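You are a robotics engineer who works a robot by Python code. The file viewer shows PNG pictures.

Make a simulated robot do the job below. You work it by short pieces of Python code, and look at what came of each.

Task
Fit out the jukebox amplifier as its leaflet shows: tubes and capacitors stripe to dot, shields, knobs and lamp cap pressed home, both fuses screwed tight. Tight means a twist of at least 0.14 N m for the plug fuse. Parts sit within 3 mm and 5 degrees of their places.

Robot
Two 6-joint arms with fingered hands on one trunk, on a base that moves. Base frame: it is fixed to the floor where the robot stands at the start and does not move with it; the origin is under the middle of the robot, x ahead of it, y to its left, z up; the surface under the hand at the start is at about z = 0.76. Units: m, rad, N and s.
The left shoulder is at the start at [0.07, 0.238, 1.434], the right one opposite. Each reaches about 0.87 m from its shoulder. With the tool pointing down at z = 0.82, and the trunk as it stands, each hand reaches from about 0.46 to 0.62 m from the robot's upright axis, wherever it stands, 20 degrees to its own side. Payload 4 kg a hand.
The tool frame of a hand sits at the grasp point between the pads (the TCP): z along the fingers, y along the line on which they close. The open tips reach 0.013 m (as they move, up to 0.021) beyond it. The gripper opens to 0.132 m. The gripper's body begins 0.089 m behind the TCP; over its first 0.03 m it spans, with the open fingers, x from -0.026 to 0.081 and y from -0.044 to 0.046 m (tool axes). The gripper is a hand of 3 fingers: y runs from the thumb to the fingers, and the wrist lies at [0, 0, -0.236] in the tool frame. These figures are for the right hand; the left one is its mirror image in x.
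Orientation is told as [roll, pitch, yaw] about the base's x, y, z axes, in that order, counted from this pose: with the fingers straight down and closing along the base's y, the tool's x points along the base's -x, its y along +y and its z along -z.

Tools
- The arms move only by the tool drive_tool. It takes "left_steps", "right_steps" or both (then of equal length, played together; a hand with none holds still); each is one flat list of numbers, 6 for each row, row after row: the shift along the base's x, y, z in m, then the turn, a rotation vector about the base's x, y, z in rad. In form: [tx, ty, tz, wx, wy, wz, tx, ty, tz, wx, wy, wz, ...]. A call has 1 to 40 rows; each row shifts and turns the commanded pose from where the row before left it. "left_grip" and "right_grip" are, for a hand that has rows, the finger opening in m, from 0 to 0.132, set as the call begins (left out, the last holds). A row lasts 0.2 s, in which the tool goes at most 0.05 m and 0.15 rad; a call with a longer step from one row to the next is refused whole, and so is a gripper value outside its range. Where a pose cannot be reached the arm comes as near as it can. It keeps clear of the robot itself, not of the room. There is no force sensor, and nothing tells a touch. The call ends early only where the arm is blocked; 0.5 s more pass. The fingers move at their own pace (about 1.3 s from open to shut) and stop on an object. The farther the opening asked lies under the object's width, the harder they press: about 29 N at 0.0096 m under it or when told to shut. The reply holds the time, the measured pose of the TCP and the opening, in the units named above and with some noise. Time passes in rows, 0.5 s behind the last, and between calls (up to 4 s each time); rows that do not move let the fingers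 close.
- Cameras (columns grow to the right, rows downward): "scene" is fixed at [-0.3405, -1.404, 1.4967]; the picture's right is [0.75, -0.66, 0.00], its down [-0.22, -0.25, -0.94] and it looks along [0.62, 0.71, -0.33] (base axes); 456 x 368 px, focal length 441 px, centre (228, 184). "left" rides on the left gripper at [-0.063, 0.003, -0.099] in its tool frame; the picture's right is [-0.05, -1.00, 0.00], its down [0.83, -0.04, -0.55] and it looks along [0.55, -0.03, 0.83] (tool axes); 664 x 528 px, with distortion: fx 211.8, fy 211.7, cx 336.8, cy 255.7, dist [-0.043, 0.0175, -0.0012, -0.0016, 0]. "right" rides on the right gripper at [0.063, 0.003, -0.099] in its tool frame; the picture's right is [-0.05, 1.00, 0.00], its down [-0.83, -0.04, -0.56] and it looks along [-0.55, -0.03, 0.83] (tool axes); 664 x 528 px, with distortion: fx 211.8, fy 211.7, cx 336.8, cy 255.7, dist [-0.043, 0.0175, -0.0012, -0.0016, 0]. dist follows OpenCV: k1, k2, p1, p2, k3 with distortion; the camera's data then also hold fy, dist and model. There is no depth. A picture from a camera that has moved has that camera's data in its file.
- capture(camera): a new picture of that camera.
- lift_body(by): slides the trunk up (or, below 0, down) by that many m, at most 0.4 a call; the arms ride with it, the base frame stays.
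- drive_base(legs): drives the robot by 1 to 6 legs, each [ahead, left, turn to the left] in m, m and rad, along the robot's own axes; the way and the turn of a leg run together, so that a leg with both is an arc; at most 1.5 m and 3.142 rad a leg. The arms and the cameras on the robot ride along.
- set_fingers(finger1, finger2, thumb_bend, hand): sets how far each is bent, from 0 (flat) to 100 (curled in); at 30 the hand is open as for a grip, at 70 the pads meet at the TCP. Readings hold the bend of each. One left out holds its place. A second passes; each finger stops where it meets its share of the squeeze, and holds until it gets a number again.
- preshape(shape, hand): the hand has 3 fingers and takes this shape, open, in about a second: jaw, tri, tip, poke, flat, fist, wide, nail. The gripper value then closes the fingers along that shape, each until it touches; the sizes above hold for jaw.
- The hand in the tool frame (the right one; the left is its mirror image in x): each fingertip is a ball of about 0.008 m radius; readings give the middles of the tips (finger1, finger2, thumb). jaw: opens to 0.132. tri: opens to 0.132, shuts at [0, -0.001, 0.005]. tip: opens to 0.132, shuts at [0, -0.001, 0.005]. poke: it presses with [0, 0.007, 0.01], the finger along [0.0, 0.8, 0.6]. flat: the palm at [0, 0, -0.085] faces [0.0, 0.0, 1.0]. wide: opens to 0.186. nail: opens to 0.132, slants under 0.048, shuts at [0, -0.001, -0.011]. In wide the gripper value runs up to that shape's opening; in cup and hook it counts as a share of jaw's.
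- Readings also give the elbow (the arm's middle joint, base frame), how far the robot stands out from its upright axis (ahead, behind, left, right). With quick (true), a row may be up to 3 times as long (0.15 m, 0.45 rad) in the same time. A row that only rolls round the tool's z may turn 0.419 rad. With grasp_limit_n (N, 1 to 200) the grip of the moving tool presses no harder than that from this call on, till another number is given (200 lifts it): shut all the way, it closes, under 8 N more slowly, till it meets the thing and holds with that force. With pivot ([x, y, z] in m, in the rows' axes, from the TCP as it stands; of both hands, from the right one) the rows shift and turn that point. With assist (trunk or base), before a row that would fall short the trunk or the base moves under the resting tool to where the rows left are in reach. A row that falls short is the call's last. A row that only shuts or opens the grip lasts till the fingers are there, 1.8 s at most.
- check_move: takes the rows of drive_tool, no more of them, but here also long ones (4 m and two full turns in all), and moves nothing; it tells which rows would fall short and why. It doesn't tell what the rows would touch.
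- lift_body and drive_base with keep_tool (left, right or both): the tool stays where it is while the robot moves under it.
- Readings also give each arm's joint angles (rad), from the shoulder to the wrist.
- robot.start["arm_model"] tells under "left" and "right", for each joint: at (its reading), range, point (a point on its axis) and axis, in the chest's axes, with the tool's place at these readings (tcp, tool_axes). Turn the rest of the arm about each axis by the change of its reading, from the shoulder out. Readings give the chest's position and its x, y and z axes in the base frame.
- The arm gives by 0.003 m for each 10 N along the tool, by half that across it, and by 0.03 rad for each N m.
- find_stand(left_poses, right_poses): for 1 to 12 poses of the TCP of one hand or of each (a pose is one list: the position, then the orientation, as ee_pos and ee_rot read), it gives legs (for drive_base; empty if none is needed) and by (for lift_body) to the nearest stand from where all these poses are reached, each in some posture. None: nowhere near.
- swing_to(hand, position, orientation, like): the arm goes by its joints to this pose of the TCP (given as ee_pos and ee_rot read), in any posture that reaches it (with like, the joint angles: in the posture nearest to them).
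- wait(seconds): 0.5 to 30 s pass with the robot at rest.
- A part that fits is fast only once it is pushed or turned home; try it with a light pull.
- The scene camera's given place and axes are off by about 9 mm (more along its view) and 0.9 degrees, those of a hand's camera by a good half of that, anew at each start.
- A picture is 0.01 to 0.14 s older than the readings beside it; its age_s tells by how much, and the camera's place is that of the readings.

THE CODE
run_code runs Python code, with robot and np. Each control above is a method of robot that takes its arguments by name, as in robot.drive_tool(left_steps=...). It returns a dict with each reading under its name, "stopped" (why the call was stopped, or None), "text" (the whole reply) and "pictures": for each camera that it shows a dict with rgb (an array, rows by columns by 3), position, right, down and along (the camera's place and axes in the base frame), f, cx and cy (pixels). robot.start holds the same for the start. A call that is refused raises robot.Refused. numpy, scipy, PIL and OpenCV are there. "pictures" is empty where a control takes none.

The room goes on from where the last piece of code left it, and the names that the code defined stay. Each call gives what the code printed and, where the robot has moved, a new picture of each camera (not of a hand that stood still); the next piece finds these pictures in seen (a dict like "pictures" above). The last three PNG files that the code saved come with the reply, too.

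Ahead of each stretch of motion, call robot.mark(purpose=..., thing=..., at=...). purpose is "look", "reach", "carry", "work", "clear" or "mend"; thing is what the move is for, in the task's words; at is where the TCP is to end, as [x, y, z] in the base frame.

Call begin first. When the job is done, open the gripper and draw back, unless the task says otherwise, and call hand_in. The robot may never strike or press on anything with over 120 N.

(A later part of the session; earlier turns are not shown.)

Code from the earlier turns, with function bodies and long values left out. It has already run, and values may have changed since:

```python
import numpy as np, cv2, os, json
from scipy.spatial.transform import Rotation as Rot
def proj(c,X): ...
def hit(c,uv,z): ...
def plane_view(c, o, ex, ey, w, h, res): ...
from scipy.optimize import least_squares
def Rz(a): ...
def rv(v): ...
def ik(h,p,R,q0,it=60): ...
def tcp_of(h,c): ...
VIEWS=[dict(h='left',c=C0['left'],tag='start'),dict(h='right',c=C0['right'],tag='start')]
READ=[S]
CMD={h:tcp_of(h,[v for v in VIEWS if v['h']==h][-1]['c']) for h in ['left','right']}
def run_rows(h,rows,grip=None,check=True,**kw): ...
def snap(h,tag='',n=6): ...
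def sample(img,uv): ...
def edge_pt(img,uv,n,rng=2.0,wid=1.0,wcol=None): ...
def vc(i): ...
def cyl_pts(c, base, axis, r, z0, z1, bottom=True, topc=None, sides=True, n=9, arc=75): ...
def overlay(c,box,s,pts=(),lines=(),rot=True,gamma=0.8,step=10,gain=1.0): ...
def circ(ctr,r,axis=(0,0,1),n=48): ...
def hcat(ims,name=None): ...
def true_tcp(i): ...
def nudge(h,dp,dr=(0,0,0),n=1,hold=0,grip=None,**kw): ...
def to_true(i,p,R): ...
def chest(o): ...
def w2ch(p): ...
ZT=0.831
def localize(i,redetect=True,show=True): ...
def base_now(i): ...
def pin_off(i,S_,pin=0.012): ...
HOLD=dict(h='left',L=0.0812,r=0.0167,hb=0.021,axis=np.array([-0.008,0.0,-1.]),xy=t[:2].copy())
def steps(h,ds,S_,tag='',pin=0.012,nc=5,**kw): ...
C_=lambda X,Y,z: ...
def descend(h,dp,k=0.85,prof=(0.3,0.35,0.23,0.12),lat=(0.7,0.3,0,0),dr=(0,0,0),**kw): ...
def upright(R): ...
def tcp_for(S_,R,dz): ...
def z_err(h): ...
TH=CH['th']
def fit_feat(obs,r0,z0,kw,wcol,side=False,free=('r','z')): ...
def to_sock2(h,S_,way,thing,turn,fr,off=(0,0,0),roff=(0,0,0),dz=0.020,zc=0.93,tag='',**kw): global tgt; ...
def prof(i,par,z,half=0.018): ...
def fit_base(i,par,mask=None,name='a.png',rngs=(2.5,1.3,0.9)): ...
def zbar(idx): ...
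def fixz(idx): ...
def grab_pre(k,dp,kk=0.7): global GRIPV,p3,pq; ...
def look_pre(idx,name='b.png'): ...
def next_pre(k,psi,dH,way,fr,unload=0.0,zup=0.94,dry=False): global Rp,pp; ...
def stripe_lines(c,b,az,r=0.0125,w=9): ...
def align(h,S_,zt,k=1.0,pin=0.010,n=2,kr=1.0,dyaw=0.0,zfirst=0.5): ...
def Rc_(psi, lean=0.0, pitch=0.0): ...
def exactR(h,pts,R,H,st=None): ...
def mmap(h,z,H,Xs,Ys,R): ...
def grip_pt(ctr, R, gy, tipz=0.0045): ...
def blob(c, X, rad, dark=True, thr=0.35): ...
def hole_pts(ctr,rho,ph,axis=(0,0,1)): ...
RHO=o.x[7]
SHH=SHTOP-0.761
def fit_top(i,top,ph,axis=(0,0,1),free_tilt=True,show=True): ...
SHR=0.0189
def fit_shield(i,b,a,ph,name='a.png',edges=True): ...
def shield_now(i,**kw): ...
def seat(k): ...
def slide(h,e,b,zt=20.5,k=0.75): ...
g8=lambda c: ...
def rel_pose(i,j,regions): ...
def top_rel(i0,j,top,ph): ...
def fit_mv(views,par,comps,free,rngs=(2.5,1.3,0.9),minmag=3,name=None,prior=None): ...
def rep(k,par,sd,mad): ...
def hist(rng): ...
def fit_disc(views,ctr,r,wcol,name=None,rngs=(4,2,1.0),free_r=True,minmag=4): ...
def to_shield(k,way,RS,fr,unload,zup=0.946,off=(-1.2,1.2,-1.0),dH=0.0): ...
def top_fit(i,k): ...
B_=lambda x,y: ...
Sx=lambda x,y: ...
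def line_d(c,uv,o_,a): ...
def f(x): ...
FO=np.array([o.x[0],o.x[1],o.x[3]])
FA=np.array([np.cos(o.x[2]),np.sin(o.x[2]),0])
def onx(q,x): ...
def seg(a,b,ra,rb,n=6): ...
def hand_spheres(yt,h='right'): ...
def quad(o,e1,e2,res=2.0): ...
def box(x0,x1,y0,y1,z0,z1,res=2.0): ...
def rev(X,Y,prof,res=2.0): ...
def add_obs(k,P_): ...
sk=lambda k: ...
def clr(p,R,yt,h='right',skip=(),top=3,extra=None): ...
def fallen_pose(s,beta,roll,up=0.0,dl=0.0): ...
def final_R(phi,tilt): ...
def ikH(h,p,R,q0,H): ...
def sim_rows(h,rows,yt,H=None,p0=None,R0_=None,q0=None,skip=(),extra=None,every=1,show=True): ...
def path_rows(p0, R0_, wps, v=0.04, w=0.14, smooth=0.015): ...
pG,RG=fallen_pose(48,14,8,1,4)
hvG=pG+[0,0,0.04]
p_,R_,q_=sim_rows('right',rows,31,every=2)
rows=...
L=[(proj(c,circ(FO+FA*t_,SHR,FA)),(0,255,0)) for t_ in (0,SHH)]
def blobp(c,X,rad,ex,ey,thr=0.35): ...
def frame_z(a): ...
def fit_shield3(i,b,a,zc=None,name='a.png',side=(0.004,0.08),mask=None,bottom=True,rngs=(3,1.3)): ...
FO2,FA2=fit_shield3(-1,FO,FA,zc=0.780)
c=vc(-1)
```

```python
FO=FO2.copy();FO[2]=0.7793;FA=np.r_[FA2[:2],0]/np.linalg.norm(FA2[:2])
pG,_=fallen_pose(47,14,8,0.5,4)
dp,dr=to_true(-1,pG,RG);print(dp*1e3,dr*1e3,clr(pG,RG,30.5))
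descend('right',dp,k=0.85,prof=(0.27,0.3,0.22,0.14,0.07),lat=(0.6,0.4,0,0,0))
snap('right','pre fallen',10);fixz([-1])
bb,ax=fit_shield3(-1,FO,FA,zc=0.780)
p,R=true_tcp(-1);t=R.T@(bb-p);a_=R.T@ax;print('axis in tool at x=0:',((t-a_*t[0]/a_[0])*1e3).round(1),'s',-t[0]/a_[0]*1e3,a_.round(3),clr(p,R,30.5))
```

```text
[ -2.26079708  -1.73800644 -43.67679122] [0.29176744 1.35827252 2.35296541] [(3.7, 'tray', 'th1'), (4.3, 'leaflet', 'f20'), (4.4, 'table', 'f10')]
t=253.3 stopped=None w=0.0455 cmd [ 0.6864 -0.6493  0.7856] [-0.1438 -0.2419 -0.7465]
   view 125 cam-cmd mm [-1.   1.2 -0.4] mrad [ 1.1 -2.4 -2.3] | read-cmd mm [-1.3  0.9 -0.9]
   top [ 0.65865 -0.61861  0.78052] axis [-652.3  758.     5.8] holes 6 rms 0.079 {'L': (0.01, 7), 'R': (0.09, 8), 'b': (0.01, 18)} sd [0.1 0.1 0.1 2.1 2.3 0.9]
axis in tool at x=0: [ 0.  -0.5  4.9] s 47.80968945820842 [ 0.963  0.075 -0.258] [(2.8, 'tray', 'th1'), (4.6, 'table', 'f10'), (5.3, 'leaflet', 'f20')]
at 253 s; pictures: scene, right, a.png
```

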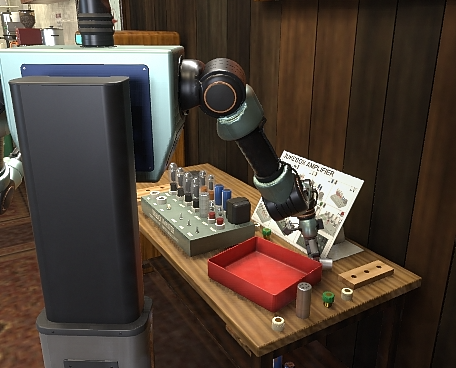

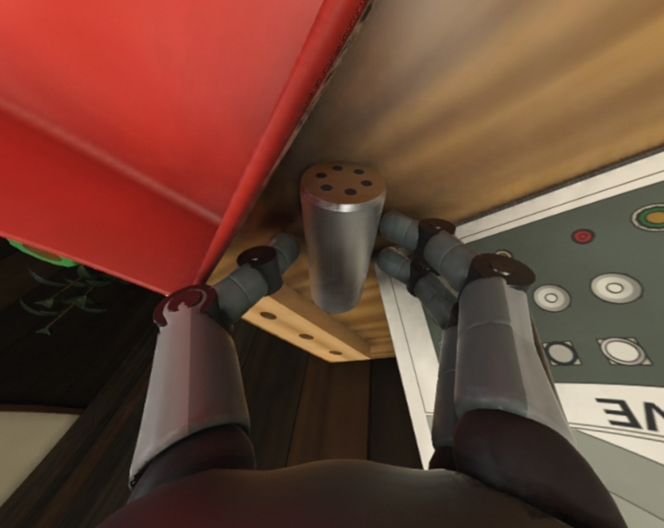

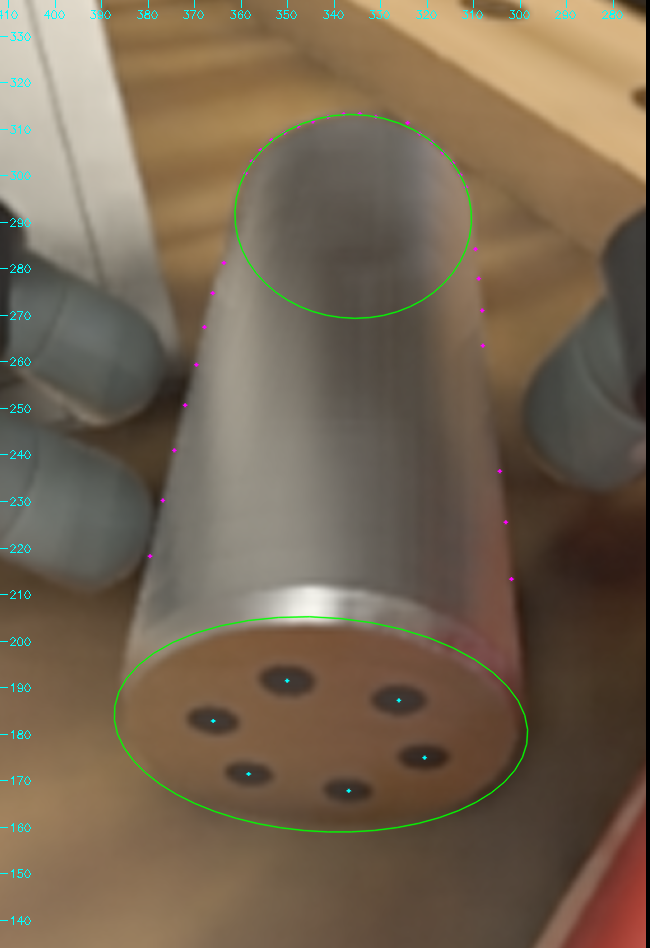

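```python
o=nudge('right',[0,0,0],grip=0.0,grasp_limit_n=22,hold=1)
snap('right','grip fallen',10);fixz([-2,-1]);GRIPV=len(VIEWS)-1;print(o['right_fingertips'])
bb,ax=fit_shield3(-1,bb,ax,rngs=(5,2,1.3))
def hold_from(i,bb,ax):
    p,R=true_tcp(i);t=R.T@(bb-p);HOLD.update(h=VIEWS[i]['h'],L=t[2],xy=t[:2],axis=R.T@ax);print('   hold',(t*1e3).round(2),HOLD['axis'].round(4))
hold_from(-1,bb,ax)
def load_spheres(r=SHR,L=SHH):
    b=np.r_[HOLD['xy'],HOLD['L']];a=HOLD['axis'];F=frame_z(a);t=np.linspace(0,2*np.pi,12,endpoint=False)
    return np.concatenate([np.c_[b+a*s_+(r-0.002)*(np.outer(np.cos(t),F[:,0])+np.outer(np.sin(t),F[:,1])),np.full(12,0.002)] for s_ in np.linspace(0.002,L-0.002,8)])
Ru=upright(final_R(75,76));tgt=seat('P3');hv=tcp_for(tgt,Ru,0.094)
print(clr(hv-[0,0,0.094],Ru,31,skip=('P3',)))
p0,R0c=CMD['right']
def slerp(Ra,Rb,f): return rv(Rot.from_matrix(Rb@Ra.T).as_rotvec()*f)@Ra
wps=[(p0+[0,0,0.06],R0c),(C_(160,-470,0.92),slerp(R0c,Ru,0.2)),(C_(60,-330,0.985),slerp(R0c,Ru,0.75)),(hv+[0,0,0.012],Ru),(hv,Ru)]
rows=np.r_[[[0,0,0.006,0,0,0]],path_rows(p0+[0,0,0.006],R0c,wps,v=0.035,w=0.12)]
sim_rows('right',rows,27,extra=load_spheres(),every=1);print(robot.check_move(right_steps=[float(x) for x in rows.ravel()])['text'])
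```

```text
t=254.6 stopped=None w=0.0347 cmd [ 0.6864 -0.6493  0.7856] [-0.1438 -0.2419 -0.7465]
   view 126 cam-cmd mm [-0.9  0.9 -0.5] mrad [ 1.  -3.2 -2.3] | read-cmd mm [-1.3  0.6 -0.9]
[[0.0124, 0.0258, 0.0044], [-0.0127, 0.0229, 0.0048], [0.0002, -0.024, 0.0028]]
   top [ 0.65908 -0.61838  0.78053] axis [-650.4  759.6    1.1] holes 6 rms 0.080 {'L': (0.05, 8), 'R': (0.21, 8), 'b': (-0.0, 18)} sd [0.  0.1 0.1 1.6 1.7 1. ]
   hold [-46.02  -3.76  16.78] [ 0.964   0.078  -0.2542]
[(9.6, 'trR', 'f10'), (30.7, 'chassis', 'f20'), (36.6, 'P2', 'th0')]
0 [ 184. -495.  792.] [ 0.22  0.49  1.09  0.22 -1.47 -0.16] dq 0.02  [(8.0, 'tray', 'th1'), (9.6, 'leaflet', 'f20')]
1 [ 184. -495.  810.] [ 0.2   0.51  1.17  0.24 -1.53 -0.15] dq 0.08  [(13.7, 'tray', 'load'), (17.0, 'leaflet', 'load')]
2 [ 184. -495.  843.] [ 0.18  0.56  1.29  0.3  -1.62 -0.13] dq 0.12  [(17.8, 'tray', 'load'), (28.2, 'leaflet', 'load')]
3 [ 178. -488.  866.] [ 0.13  0.63  1.4   0.45 -1.64 -0.03] dq 0.15  [(32.4, 'tray', 'load'), (39.6, 'leaflet', 'load')]
4 [ 171. -481.  888.] [ 0.08  0.72  1.49  0.62 -1.63  0.08] dq 0.17  [(54.0, 'tray', 'load'), (54.4, 'leaflet', 'load')]
5 [ 163. -474.  910.] [ 0.03  0.81  1.58  0.79 -1.58  0.2 ] dq 0.17  [(70.9, 'leaflet', 'load'), (72.6, 'tray', 'load')]
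6 [ 154. -462.  924.] [-0.03  0.89  1.64  0.93 -1.49  0.31] dq 0.14  [(77.8, 'tray', 'load'), (85.8, 'leaflet', 'load')]
7 [ 144. -447.  931.] [-0.08  0.94  1.68  1.03 -1.38  0.4 ] dq 0.10  [(77.1, 'tray', 'load'), (98.7, 'leaflet', 'load')]
8 [ 133. -432.  938.] [-0.14  0.98  1.73  1.11 -1.26  0.48] dq 0.12  [(77.7, 'tray', 'load'), (111.7, 'leaflet', 'load')]
9 [ 122. -417.  944.] [-0.19  1.02  1.77  1.18 -1.13  0.57] dq 0.13  [(79.7, 'tray', 'load'), (166.1, 'table', 'th0')]
10 [ 112. -402.  951.] [-0.25  1.06  1.82  1.22 -1.    0.65] dq 0.14  [(83.0, 'tray', 'load'), (172.6, 'table', 'th0')]
11 [ 101. -387.  958.] [-0.31  1.08  1.86  1.24 -0.86  0.73] dq 0.13  [(87.5, 'tray', 'load'), (179.4, 'table', 'th0')]
12 [  90. -372.  965.] [-0.35  1.08  1.9   1.24 -0.74  0.81] dq 0.12  [(93.0, 'tray', 'load'), (186.4, 'table', 'th0')]
13 [  80. -357.  972.] [-0.38  1.05  1.93  1.2  -0.64  0.89] dq 0.10  [(99.1, 'tray', 'load'), (193.6, 'table', 'th0')]
14 [  69. -343.  979.] [-0.4   1.    1.96  1.13 -0.56  0.97] dq 0.08  [(105.9, 'tray', 'load'), (110.1, 'trR', 'load')]
15 [  57. -325.  985.] [-0.39  0.9   1.98  1.04 -0.51  1.03] dq 0.10  [(95.2, 'trR', 'load'), (111.0, 'tray', 'load')]
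16 [  42. -297.  985.] [-0.34  0.7   1.98  0.93 -0.53  1.03] dq 0.20  [(65.2, 'trR', 'load'), (87.9, 'P3', 'load')]
17 [  27. -268.  986.] [-0.3   0.51  1.96  0.85 -0.51  0.99] dq 0.19  [(38.2, 'trR', 'load'), (55.2, 'P3', 'load')]
18 [  12. -240.  986.] [-0.27  0.33  1.92  0.81 -0.47  0.92] dq 0.18  [(26.9, 'P3', 'load'), (28.7, 'trR', 'load')]
19 [  -3. -212.  985.] [-0.24  0.17  1.86  0.82 -0.4   0.8 ] dq 0.16  [(23.0, 'P3', 'load'), (38.0, 'trR', 'load')]
20 [  -4. -210.  977.] [-0.24  0.15  1.83  0.87 -0.38  0.74] dq 0.07  [(17.0, 'P3', 'load'), (35.5, 'trR', 'load')]
21 [  -5. -209.  974.] [-0.24  0.15  1.82  0.89 -0.37  0.71] dq 0.02  [(15.2, 'P3', 'load'), (34.5, 'P2', 'load')]
worst (8.0, 'tray', 'th1', 0)
every row is in reach
right fingertips at the last pose, as now bent (base frame): [[0.574, -0.337, 0.985], [0.57, -0.342, 0.962], [0.527, -0.321, 0.97]]
at 255 s; pictures: scene, right, a.png
```

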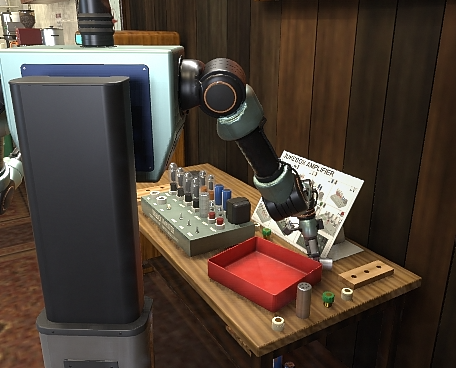

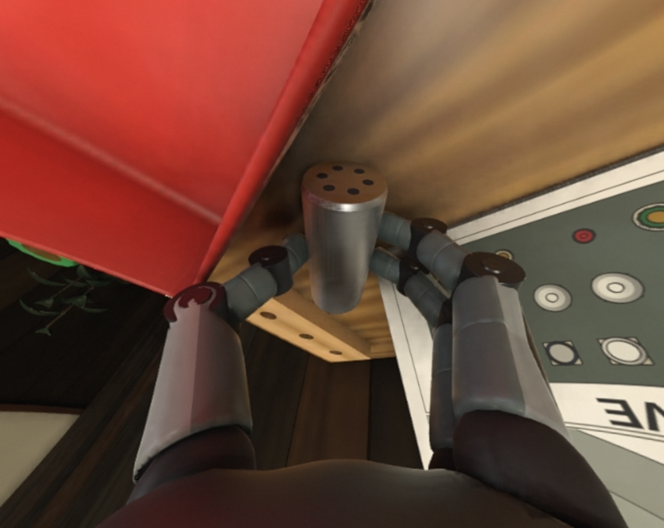

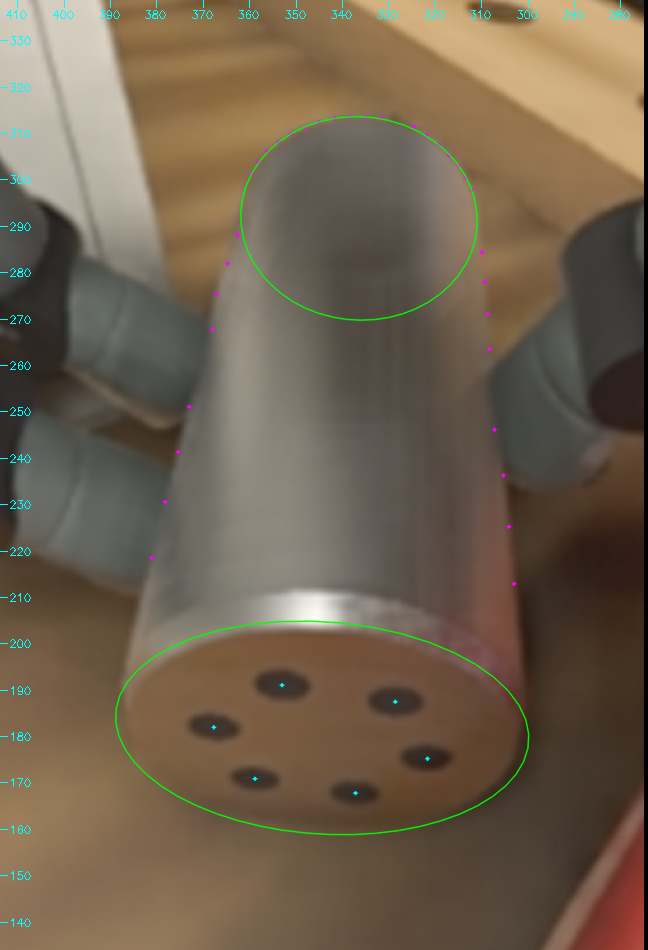

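```python
robot.mark(purpose='mend',thing='shield',at=[float(hv[0]),float(hv[1]),float(hv[2]-0.094)])
run_rows('right',rows)
snap('right','hover sh P3',10);localize(-1);print(READ[-1]['right_fingertips'],VIEWS[-1]['pts'].keys(),READ[-1]['right_joint angles'])
bb,ax=fit_shield3(-1,*base_now(-1),rngs=(4,2,1.3));hold_from(-1,bb,ax);e,b=pin_off(-1,tgt,0)
```

```text
t=259.3 stopped=None w=0.0332 cmd [ 0.5493 -0.3352  0.974 ] [ 0.2975  1.3017 -1.7171]
   view 127 cam-cmd mm [-1.2  3.1 -2.7] mrad [-0.2  5.9 -2.2] | read-cmd mm [-2.   2.8 -2.6]
   loc n=8 rms 0.10 dv [ 0.7  0.2  0.9  1.   0.3 -0.2]
[[0.0116, 0.0254, 0.0047], [-0.0127, 0.0229, 0.0048], [-0.0005, -0.0255, 0.0042]] dict_keys(['lO3', 'lP2', 'lP3', 'lU1', 'lU2', 'lPI', 'lV', 'U2']) [-0.239, 0.129, 0.0, 1.82, 0.881, -0.368, 0.705]
   top [ 0.55058 -0.32667  1.01146] axis [  1.9  14.  999.9] holes 6 rms 0.035 {'L': (-0.19, 8), 'R': (-0.11, 9), 'b': (0.02, 16)} sd [0.1 0.1 0.1 1.3 1.1 2. ]
   hold [-46.67  -3.77  16.86] [ 0.9676  0.0679 -0.2431]
   base over socket 91.5 mm, pins off [-0.79  3.18] mm, tilt [ 1.9 14. ] mrad
at 259 s; pictures: scene, right, a.png
```

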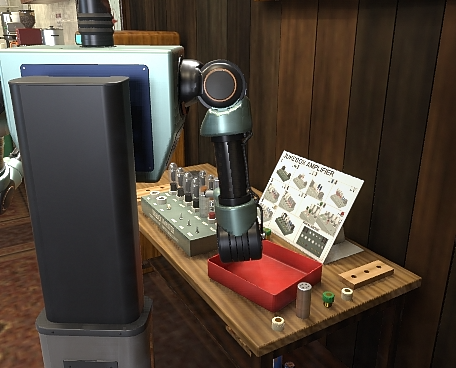

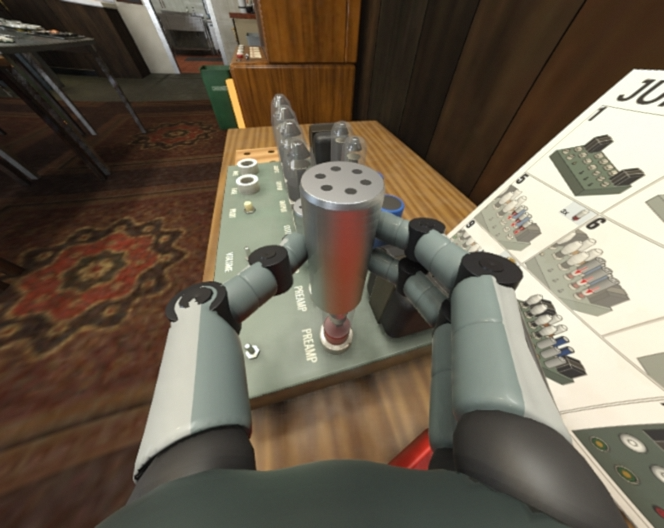

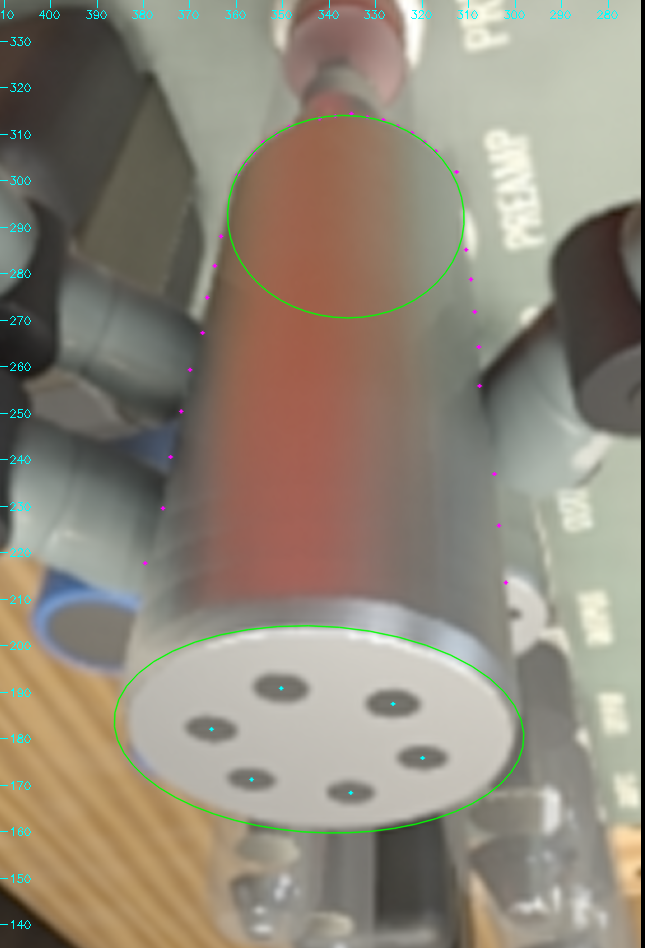

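```python
def slide2(h,zt=21.0,k=0.85,prof=(0.08,0.11,0.13,0.14,0.14,0.14,0.12,0.09,0.05),first=3.0):
    p,R=true_tcp(-1);Ru=upright(R);dr=Rot.from_matrix(Ru@R.T).as_rotvec()
    if np.linalg.norm(dr)<0.009: Ru=R;dr=np.zeros(3)
    dp=(tcp_for(tgt,Ru,zt*1e-3)-p)*1e3;print('   slide',dp.round(2),(dr*1e3).round(1))
    rows=[[dp[0]*k,dp[1]*k,-first,*dr]]+[[0,0,(dp[2]+first)*f] for f in prof]
    t=robot.check_move(**{h+'_steps':[float(x) for r_ in rows for x in np.r_[np.array(r_[:3])*1e-3,r_[3:] if len(r_)>3 else [0,0,0]]]})['text'];assert 'every row' in t,t
    return steps(h,rows,tgt,pin=0,nc=10)
z0_=z_err('right')
e,b=slide2('right')
print('load',(z_err('right')-z0_)*1e3,VIEWS[-1]['pts'].keys(),READ[-1]['right_joint angles'])
bb,ax=fit_shield3(-1,*base_now(-1),rngs=(2.5,1.3));hold_from(-1,bb,ax);e,b=pin_off(-1,tgt,0)
```

```text
slide [  0.7   -3.87 -70.52] [14.  -1.9 -0. ]
t=261.6 stopped=None w=0.0332 cmd [ 0.5499 -0.3384  0.9035] [ 0.2969  1.3159 -1.7177]
   view 128 cam-cmd mm [ 0.4  2.  -1.6] mrad [ 2.1  6.9 -4.1] | read-cmd mm [-0.5  1.4 -2. ]
   loc n=6 rms 0.10 dv [ 0.1 -0.7  0.4  0.5  0.2  1.2]
   moved [  1.59  -5.25 -69.81] [15.8 -0.9 -0.6] true-cmd [ 0.5   1.29 -1.17] [ 2.6  7.1 -2.9]
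   base over socket 21.7 mm, pins off [ 0.84 -1.28] mm, tilt [ 1.  -1.8] mrad
load 0.7166103356875952 dict_keys(['lP1', 'lP3', 'lU2', 'lPI', 'lV', 'lB']) [-0.204, 0.115, 0.0, 1.553, 1.576, -0.288, -0.028]
   top [ 0.55208 -0.33254  0.94175] axis [  -0.3   -1.1 1000. ] holes 6 rms 0.030 {'L': (0.04, 6), 'R': (-0.21, 8), 'b': (-0.04, 15)} sd [0.1 0.1 0.1 1.5 1.1 2. ]
   hold [-46.67  -3.69  16.83] [ 0.9678  0.0665 -0.243 ]
   base over socket 21.7 mm, pins off [ 0.91 -1.35] mm, tilt [-0.3 -1.1] mrad
at 262 s; pictures: scene, right, a.png
```

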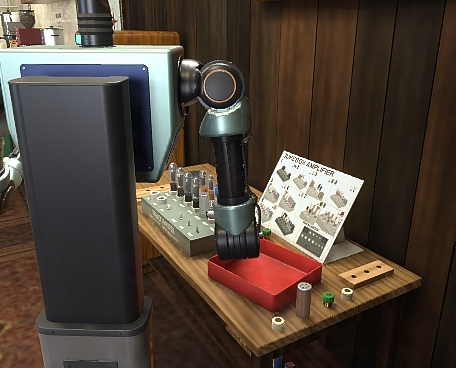

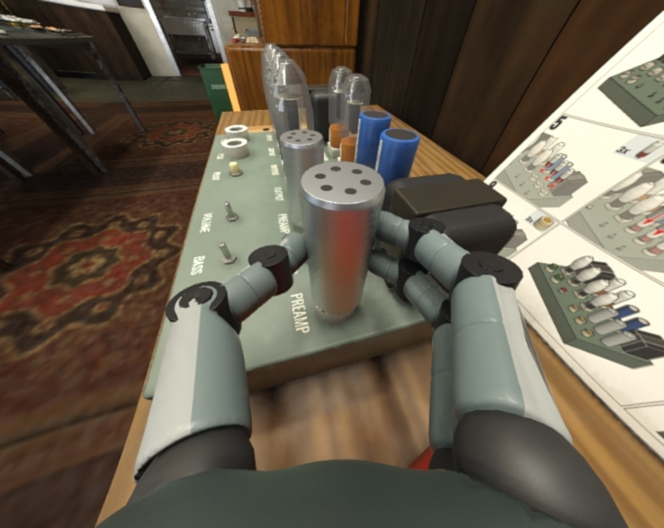

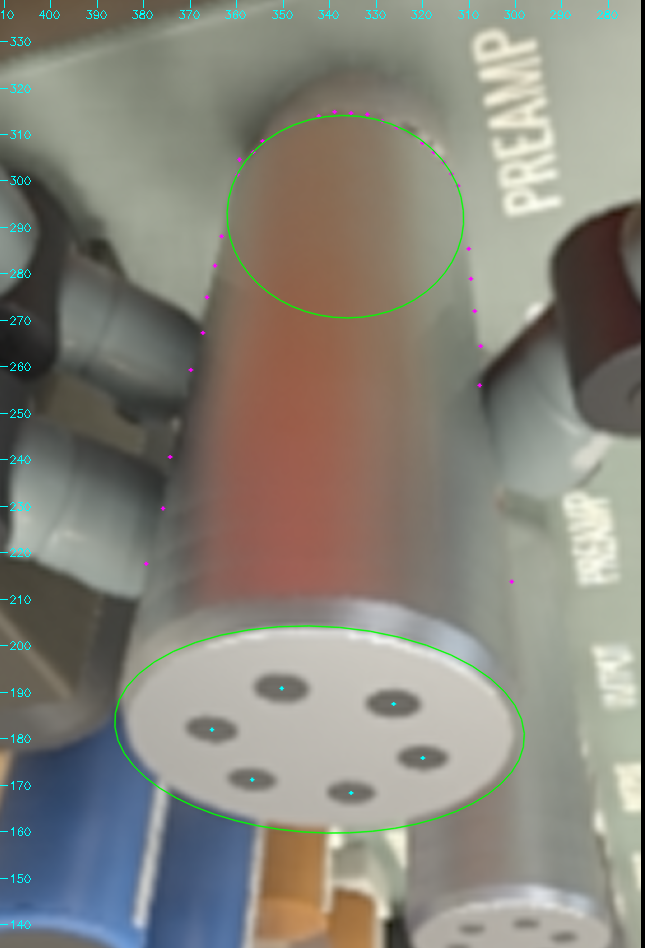

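```python
e,b=steps('right',[[-e[0]*850,-e[1]*850,-((b[2]-tgt[2])*1e3-18.0)]],tgt,pin=0,nc=10)
z0_=z_err('right')
assert np.linalg.norm(e[:2])<0.0011
e,b=steps('right',[[-e[0]*700,-e[1]*700,-2.5],[0,0,-4]],tgt,pin=0,nc=10)
print('load',(z_err('right')-z0_)*1e3)
bb,ax=fit_shield3(-1,*base_now(-1),rngs=(2,1.3),name=None);print((bb-tgt)*1e3)
```

```text
t=262.2 stopped=None w=0.0332 cmd [ 0.5491 -0.3373  0.8997] [ 0.2969  1.3159 -1.7177]
   view 129 cam-cmd mm [-0.1  2.1 -0.2] mrad [ 1.8  6.9 -1.9] | read-cmd mm [-2.2  1.6 -1.3]
   loc n=6 rms 0.08 dv [ 0.3  0.3  0.1  0.7  0.1 -0.8]
   moved [-1.06  2.3  -2.65] [-0.1 -0.1  0.2] true-cmd [ 0.21  2.44 -0.08] [ 2.4  7.  -2.7]
   base over socket 19.1 mm, pins off [-0.15  0.94] mm, tilt [-0.4 -0.9] mrad
t=262.9 stopped=None w=0.0332 cmd [ 0.5492 -0.338   0.8932] [ 0.2969  1.3159 -1.7177]
   view 130 cam-cmd mm [-0.4  1.8 -1.3] mrad [ 3.   5.3 -2. ] | read-cmd mm [-1.6  2.1 -2.1]
   loc n=5 rms 0.10 dv [-0.3 -0.4  0.1  0.2  0.5 -1. ]
   moved [-0.76 -1.7  -7.66] [ 0.7 -1.2 -0.2] true-cmd [-0.66  1.41 -1.24] [ 3.2  5.8 -3. ]
   base over socket 11.4 mm, pins off [-0.85 -0.72] mm, tilt [-1.6 -1.6] mrad
load -1.1606116170269631
   top [ 0.55007 -0.3321   0.93142] axis [  -5.3   -7.  1000. ] holes 6 rms 0.032 {'L': (-0.14, 8), 'R': (-0.1, 8), 'b': (0.08, 17)} sd [0.1 0.1 0.1 1.5 1.1 1.7]
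[-0.65602061 -0.37380582 11.41957717]
at 263 s; pictures: scene, right
```

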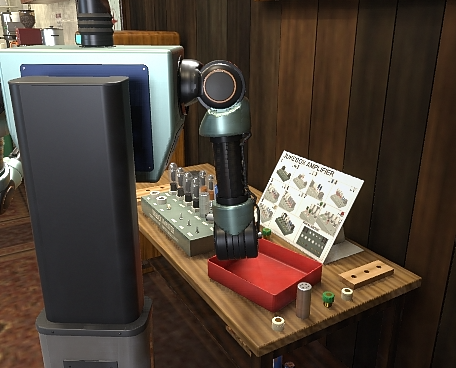

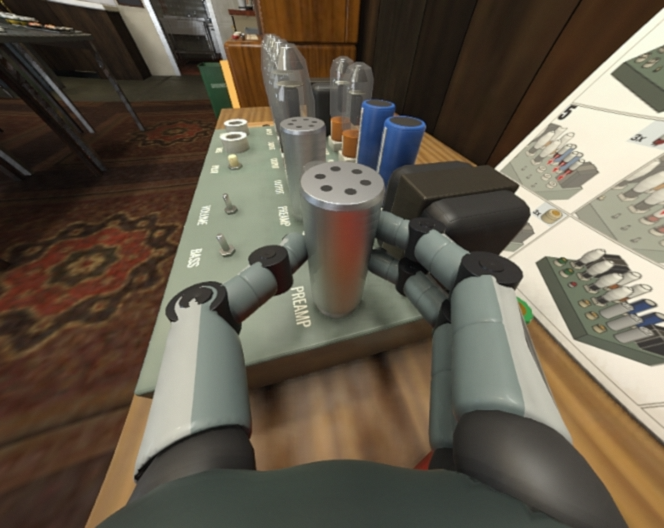

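```python
z0_=-0.0009
p=CMD['right'][0];robot.mark(purpose='work',thing='shield',at=[float(p[0]),float(p[1]),float(p[2]-0.0114)])
e,b=steps('right',[[0.3,0.2,-4.5],[0.2,0.1,-4],[0,0,-2.5],[0,0,-2],[0,0,-2]],tgt,pin=0,nc=10)
print('load',(z_err('right')-z0_)*1e3,READ[-1]['right_fingertips'])
bb,ax=fit_shield3(-1,*base_now(-1),rngs=(2,1.3),name='a.png');print((bb-tgt)*1e3)
```

```text
t=264.2 stopped=None w=0.0332 cmd [ 0.5497 -0.3377  0.8782] [ 0.2969  1.3159 -1.7177]
   view 131 cam-cmd mm [-0.2  0.9  1. ] mrad [ 5.5  2.7 -2.4] | read-cmd mm [-1.4  1.6  1.8]
   loc n=4 rms 0.08 dv [ 0.2  0.5  1.4  0.1  0.6 -0. ]
   moved [  1.15   0.29 -11.33] [ 2.4 -2.5  0.5] true-cmd [-0.01  1.4   2.43] [ 5.6  3.3 -2.4]
   base over socket 0.1 mm, pins off [ 0.41 -0.3 ] mm, tilt [-4.1 -4.1] mrad
load 3.3268078361374678 [[0.0116, 0.0254, 0.0047], [-0.0127, 0.0229, 0.0048], [-0.0005, -0.0255, 0.0042]]
   top [ 0.55133 -0.33176  0.92053] axis [  -0.5    0.8 1000. ] holes 6 rms 0.038 {'L': (-0.14, 7), 'R': (-0.24, 8), 'b': (0.07, 16)} sd [0.1 0.1 0.1 1.2 1.2 1.9]
[ 0.17197829 -0.73215092  0.52519277]
at 264 s; pictures: scene, right, a.png
```

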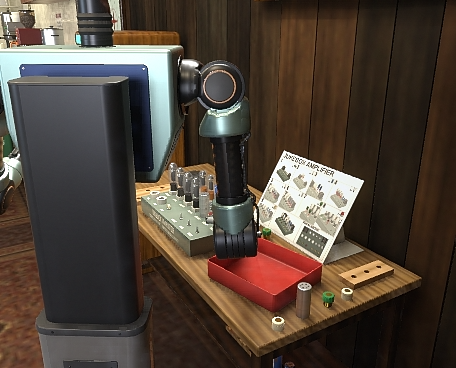

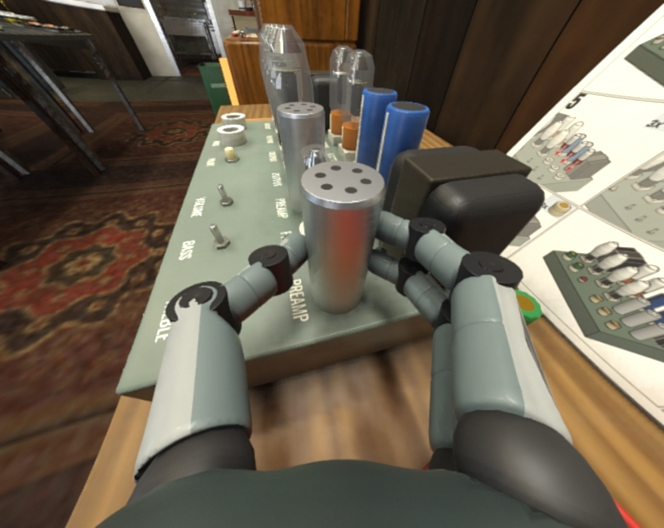

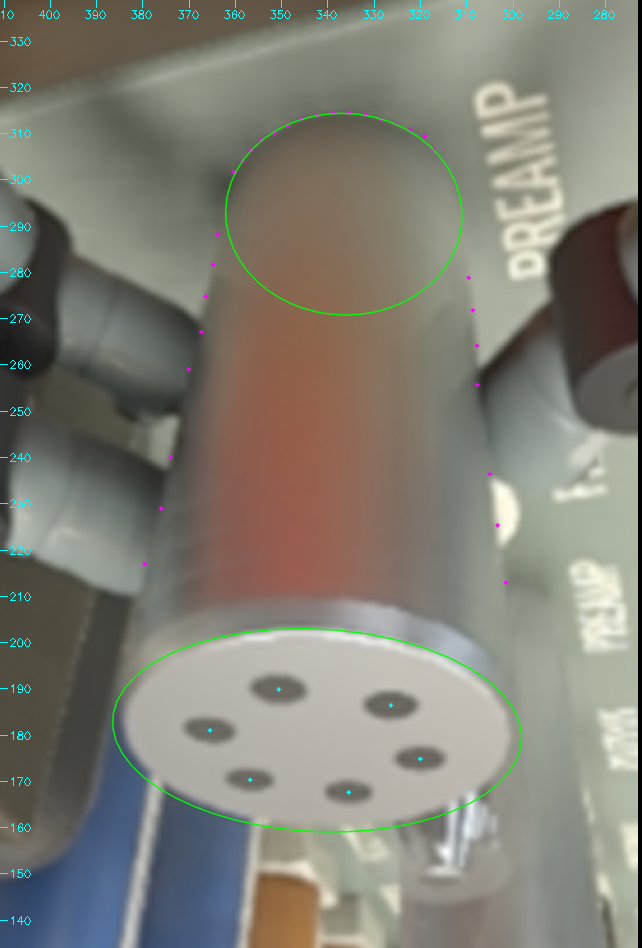

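```python
reg=[((288,275,312,325),ZT),((178,238,198,265),ZT),((192,195,210,222),ZT),((210,222,235,252),0.838),((215,182,236,210),0.84),((278,100,326,118),0.9212),((218,110,250,138),0.853),((362,85,428,115),0.924),((420,150,520,200),0.915)]
def rel_shield(i0,j):
    d,c=rel_pose(i0,j,reg);v=VIEWS[j];p0,R0_=true_tcp(i0);pm,Rm=tcp_of(v['h'],v['c']);v['dv']=np.r_[p0+d[:3]-pm,Rot.from_matrix(rv(d[3:])@R0_@Rm.T).as_rotvec()]
    print('   load %.2f'%((z_err('right')-z0_)*1e3));bb,ax=fit_shield3(j,*base_now(j),rngs=(2,1.3),name=None);print('   foot',((bb-tgt)*1e3).round(2));return bb
i0=len(VIEWS)-1
e,b=steps('right',[[0,0,-2.5]],tgt,pin=0,nc=10);rel_shield(i0,len(VIEWS)-1)
ld=(z_err('right')-z0_)*1e3
e,b=steps('right',[[0,0,(ld+2.5)/2]]*2,tgt,pin=0,nc=10);rel_shield(i0,len(VIEWS)-1)
```

```text
t=264.6 stopped=None w=0.0331 cmd [ 0.5497 -0.3377  0.8757] [ 0.2969  1.3159 -1.7177]
   view 132 cam-cmd mm [-1.8  1.   3.3] mrad [ 8.6  2.1 -2.4] | read-cmd mm [-1.5  1.6  4.1]
   loc n=4 rms 0.08 dv [ 1.7  0.5  1.3  0.1  0.5 -0.5]
   moved [-0.08  0.13 -0.32] [ 3.1 -0.7 -0.4] true-cmd [-0.09  1.53  4.61] [ 8.7  2.6 -2.8]
   base over socket -0.2 mm, pins off [ 0.37 -0.02] mm, tilt [-4.8 -7.2] mrad
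131 132 112 [-0.05  0.08 -0.24  2.89 -0.4  -0.29] [0.02 0.02 0.03 0.14 0.21 0.14] 0.04997186370708562
   load 5.59
   top [ 0.5514  -0.33164  0.92049] axis [   0.9    1.4 1000. ] holes 6 rms 0.050 {'L': (-0.18, 8), 'R': (-0.13, 8), 'b': (0.02, 15)} sd [0.1 0.1 0.1 1.3 1.3 2.6]
   foot [ 0.13 -0.67  0.48]
t=265.2 stopped=None w=0.0331 cmd [ 0.5497 -0.3377  0.8838] [ 0.2969  1.3159 -1.7177]
   view 133 cam-cmd mm [-1.3  1.7 -2.5] mrad [ 0.   9.3 -3. ] | read-cmd mm [-2.   1.6 -2.4]
   loc n=4 rms 0.06 dv [ 1.  -0.   0.4  0.3  0.2 -0.2]
   moved [-0.26  0.16  1.34] [-8.1  6.6 -0.5] true-cmd [-0.32  1.64 -2.06] [ 0.4  9.5 -3.2]
   base over socket 1.2 mm, pins off [-0.2  -0.32] mm, tilt [2.2 1.1] mrad
131 133 112 [-0.28  0.06  1.28 -5.09  4.88 -0.16] [0.02 0.02 0.02 0.14 0.21 0.15] 0.06964634124005897
   load -0.99
   top [ 0.55108 -0.33155  0.92121] axis [  -0.2    1.2 1000. ] holes 6 rms 0.055 {'L': (-0.14, 8), 'R': (-0.24, 9), 'b': (-0.03, 16)} sd [0.1 0.1 0.1 1.2 1.3 2.3]
   foot [-0.1  -0.56  1.21]
at 265 s; pictures: scene
```

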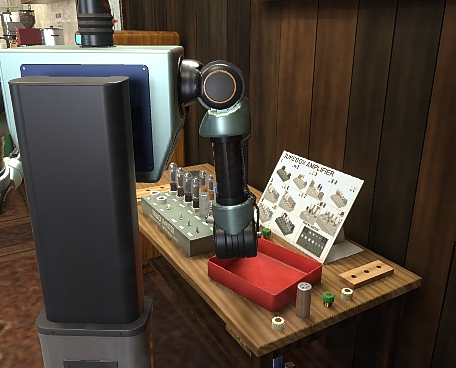

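```python
e,b=steps('right',[[0,0,2.0]],tgt,pin=0,nc=10);rel_shield(i0,len(VIEWS)-1)
x,U,ok=fit_top(len(VIEWS)-1,np.array([0.5705,-0.2187,0.9212]),np.radians(55),free_tilt=False)
```

```text
t=266.2 stopped=None w=0.0332 cmd [ 0.5497 -0.3377  0.8858] [ 0.2969  1.3159 -1.7177]
   view 134 cam-cmd mm [-1.7  1.7 -1.2] mrad [ 1.6  7.3 -2.1] | read-cmd mm [-1.7  1.4 -0.9]
   loc n=4 rms 0.06 dv [ 1.5  0.2  0.6  0.4  0.1 -0.1]
   moved [0.04 0.34 3.29] [ 1.5 -0.8  0.4] true-cmd [-0.24  1.81 -0.59] [ 2.   7.4 -2.2]
   base over socket 4.7 mm, pins off [-0.02 -0.08] mm, tilt [-0.  -0.5] mrad
131 134 112 [-0.31  0.33  4.5  -3.48  4.16 -0.42] [0.03 0.03 0.03 0.18 0.22 0.2 ] 0.11500963994761548
   load 0.24
   top [ 0.55107 -0.33108  0.92453] axis [  -2.6    0.4 1000. ] holes 6 rms 0.026 {'L': (-0.18, 8), 'R': (-0.29, 8), 'b': (0.06, 9)} sd [0.1 0.1 0.1 1.8 1.1 1.5]
   foot [ 0.11 -0.01  4.52]
   top [ 0.5701 -0.2207  0.9217] ph 55.2 tilt [-0.  0.] n 4 rms 0.042 sd [0.2 0.5 0.1 3.8 0.1 0.1]
at 266 s; pictures: scene, right
```

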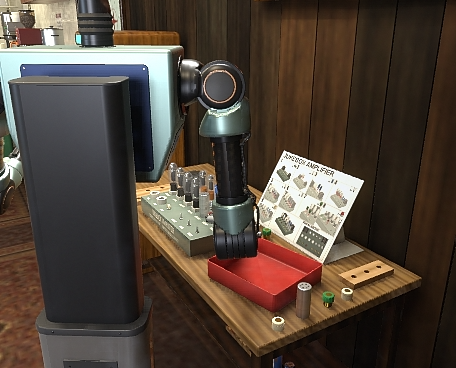

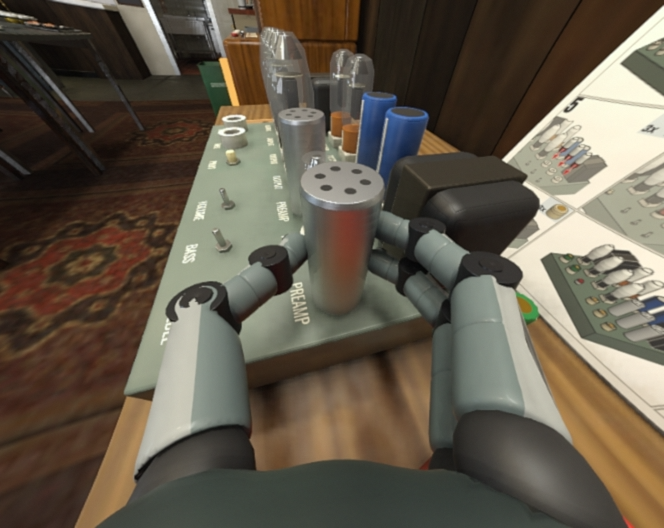

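```python
e,b=steps('right',[[0,0,-2.5],[0,0,-2.5],[0,0,-2.5],[0,0,-2.0]],tgt,pin=0,nc=10);rel_shield(i0,len(VIEWS)-1)
```

```text
t=267.3 stopped=None w=0.0331 cmd [ 0.5497 -0.3377  0.8763] [ 0.2969  1.3159 -1.7177]
   view 135 cam-cmd mm [-0.5  1.9  3. ] mrad [ 8.6  1.5 -4.6] | read-cmd mm [-0.7  1.   3. ]
   loc n=4 rms 0.13 dv [ 0.4 -0.2  0.5  0.4  0.2  0.7]
   moved [ 0.18 -0.04 -5.34] [ 6.9 -5.7 -1.1] true-cmd [-0.15  1.69  3.5 ] [ 9.   1.7 -3.9]
   base over socket -0.7 mm, pins off [0.36 0.15] mm, tilt [-5.7 -7.5] mrad
131 135 112 [ 0.18 -0.02 -0.54  3.06 -1.47  0.1 ] [0.02 0.02 0.03 0.14 0.23 0.16] 0.06519355412920902
   load 4.70
   top [ 0.55151 -0.33171  0.92019] axis [   0.1    1.3 1000. ] holes 6 rms 0.050 {'L': (-0.2, 9), 'R': (-0.21, 8), 'b': (0.03, 16)} sd [0.1 0.1 0.1 1.5 1.2 1.8]
   foot [ 0.31 -0.73  0.19]
at 267 s; pictures: scene, right
```

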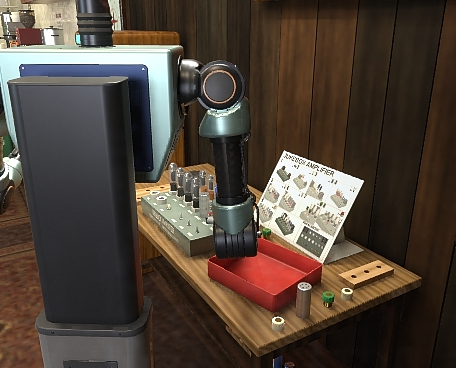

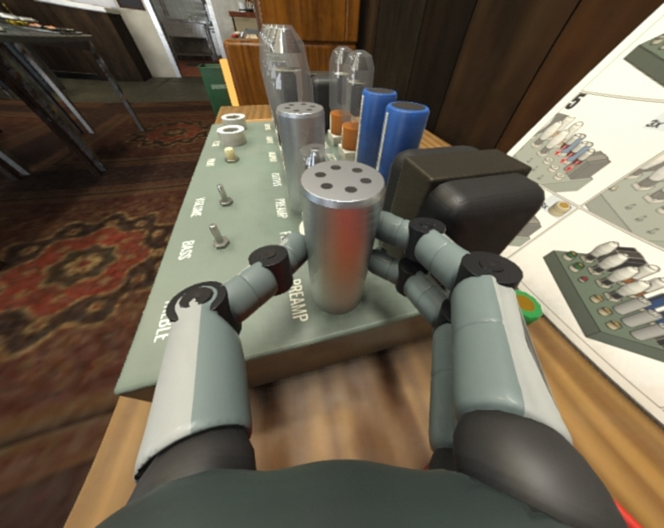

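```python
o=robot.wait(seconds=1.5);READ.append(o);snap('right','held',10);localize(-1);rel_shield(i0,len(VIEWS)-1)
e,b=steps('right',[[0,0,2.4],[0,0,2.2]],tgt,pin=0,nc=10);rel_shield(i0,len(VIEWS)-1)
```

```text
view 136 cam-cmd mm [-0.6  2.   3. ] mrad [ 9.   1.4 -4.6] | read-cmd mm [-0.7  1.1  2.9]
   loc n=4 rms 0.13 dv [ 0.5 -0.2  0.4  0.3  0.2  0.7]
131 136 112 [ 0.24  0.17 -0.58  3.34 -1.52  0.34] [0.02 0.02 0.03 0.15 0.21 0.15] 0.06467292890673093
   load 4.65
   top [ 0.55159 -0.33152  0.92017] axis [   0.4    2.  1000. ] holes 6 rms 0.056 {'L': (-0.21, 9), 'R': (-0.16, 8), 'b': (0.02, 15)} sd [0.1 0.1 0.1 1.1 1.3 2. ]
   foot [ 0.36 -0.6   0.16]
t=269.5 stopped=None w=0.0331 cmd [ 0.5497 -0.3377  0.8809] [ 0.2969  1.3159 -1.7177]
   view 137 cam-cmd mm [-0.4  2.1 -0.7] mrad [ 4.9  6.9 -2.8] | read-cmd mm [-0.5  1.4 -1.2]
   loc n=4 rms 0.08 dv [ 0.8 -0.2  0.1 -0.2  0.1 -0. ]
   moved [0.18 0.36 0.32] [-4.3  5.2 -0.7] true-cmd [ 0.4   1.92 -0.53] [ 4.7  7.  -2.8]
   base over socket -0.2 mm, pins off [0.65 0.17] mm, tilt [-0.4 -3.2] mrad
131 137 112 [ 0.37  0.42 -0.1  -1.05  2.4  -0.19] [0.02 0.02 0.02 0.14 0.19 0.15] 0.05822652508842907
   load 0.54
   top [ 0.5516  -0.33119  0.92031] axis [   1.8    5.  1000. ] holes 6 rms 0.031 {'L': (-0.3, 7), 'R': (-0.17, 8), 'b': (-0.02, 17)} sd [0.1 0.1 0.1 1.2 1.2 1.9]
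   foot [ 0.24 -0.54  0.31]
at 269 s; pictures: scene
```

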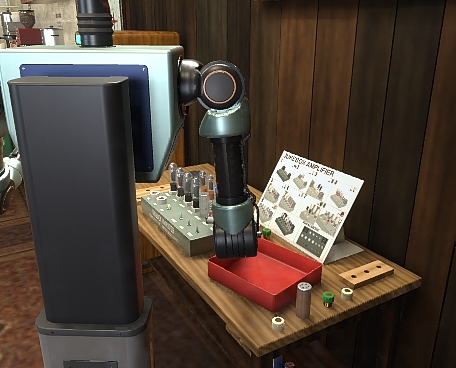

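```python
e,b=steps('right',[[0,0,1.8]],tgt,pin=0,nc=10);rel_shield(i0,len(VIEWS)-1)
```

```text
t=270.0 stopped=None w=0.0331 cmd [ 0.5497 -0.3377  0.8827] [ 0.2969  1.3159 -1.7177]
   view 138 cam-cmd mm [-0.4  2.  -0.7] mrad [ 1.9  8.4 -2.2] | read-cmd mm [-1.   1.3 -0.8]
   loc n=4 rms 0.06 dv [ 0.6 -0.  -0.1 -0.4  0.1 -0.1]
   moved [-0.15  0.13  1.3 ] [-3.   2.8  0.4] true-cmd [ 0.21  1.95 -0.86] [ 1.5  8.5 -2.3]
   base over socket 1.3 mm, pins off [0.38 0.04] mm, tilt [1.1 0. ] mrad
131 138 112 [ 0.04  0.75  0.98 -3.33  3.77 -0.21] [0.03 0.03 0.03 0.16 0.23 0.19] 0.09390546781057196
   load -0.18
   top [ 0.55125 -0.33078  0.92114] axis [  -0.1    4.3 1000. ] holes 6 rms 0.038 {'L': (-0.27, 7), 'R': (-0.13, 9), 'b': (0.08, 15)} sd [0.1 0.1 0.1 1.1 1.2 1.7]
   foot [ 0.07 -0.07  1.14]
at 270 s; pictures: scene
```

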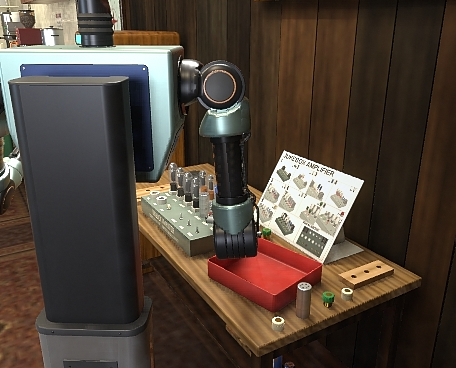

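```python
e,b=steps('right',[[0,0,-2.2],[0,0,-2.2]],tgt,pin=0,nc=10);rel_shield(i0,len(VIEWS)-1)
```

```text
t=270.7 stopped=None w=0.0331 cmd [ 0.5497 -0.3377  0.8783] [ 0.2969  1.3159 -1.7177]
   view 139 cam-cmd mm [-1.9  2.1  1.3] mrad [ 4.7  4.4 -2.9] | read-cmd mm [-1.6  0.9  1.5]
   loc n=4 rms 0.09 dv [1.8 0.1 0.7 0.4 0.2 0.2]
   moved [-0.14  0.01 -1.33] [ 2.8 -2.5 -0.1] true-cmd [-0.12  2.16  1.99] [ 5.   4.6 -2.7]
   base over socket -0.2 mm, pins off [0.25 0.43] mm, tilt [-2.8 -3.5] mrad
131 139 112 [-0.05  0.59 -0.29 -0.16  0.88  0.07] [0.02 0.02 0.02 0.13 0.23 0.14] 0.05697780869891744
   load 2.95
   top [ 0.55116 -0.33112  0.92023] axis [  -0.3    1.2 1000. ] holes 6 rms 0.028 {'L': (-0.12, 6), 'R': (-0.16, 8), 'b': (0.05, 17)} sd [0.1 0.1 0.1 1.2 1.2 1.5]
   foot [-0.01 -0.12  0.23]
at 271 s; pictures: scene
```

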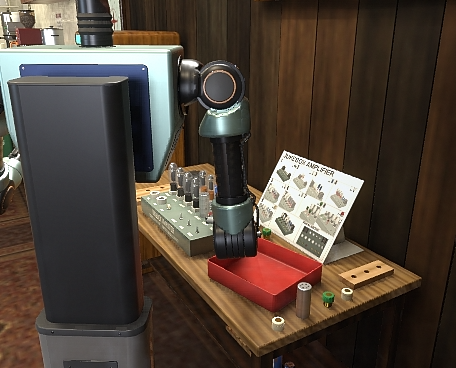

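```python
e,b=steps('right',[[0,0,-2.5],[0,0,-2.5],[0,0,-2.0]],tgt,pin=0,nc=10,grip=0.0,grasp_limit_n=29);rel_shield(i0,len(VIEWS)-1);print(READ[-1]['right_fingertips'])
```

```text
t=271.7 stopped=None w=0.0334 cmd [ 0.5497 -0.3377  0.8713] [ 0.2969  1.3159 -1.7177]
   view 140 cam-cmd mm [0.4 2.3 8.5] mrad [15.6 -0.7 -1. ] | read-cmd mm [-0.9  2.8  7. ]
   loc n=4 rms 0.07 dv [-0.1  0.1  0.  -0.3  0.5  0.2]
   moved [ 0.36  0.37 -0.54] [ 9.9 -4.4  1.5] true-cmd [0.3  2.36 8.51] [15.3 -0.2 -0.8]
   base over socket -0.7 mm, pins off [0.89 1.14] mm, tilt [ -7.6 -13.8] mrad
131 140 112 [ 0.16  1.13 -1.12 10.77 -3.59  1.04] [0.02 0.02 0.03 0.18 0.23 0.14] 0.07853510103068118
   load 9.12
   top [ 0.55195 -0.32968  0.91949] axis [ -2.6 -11.1 999.9] holes 6 rms 0.212 {'L': (0.28, 8), 'R': (0.81, 8), 'b': (-0.24, 15)} sd [0.1 0.2 0.1 1.6 1.5 2.2]
   foot [ 0.99  2.4  -0.51]
[[0.0118, 0.0237, 0.0039], [-0.0127, 0.0229, 0.0048], [0.0004, -0.0237, 0.0039]]
at 272 s; pictures: scene
```

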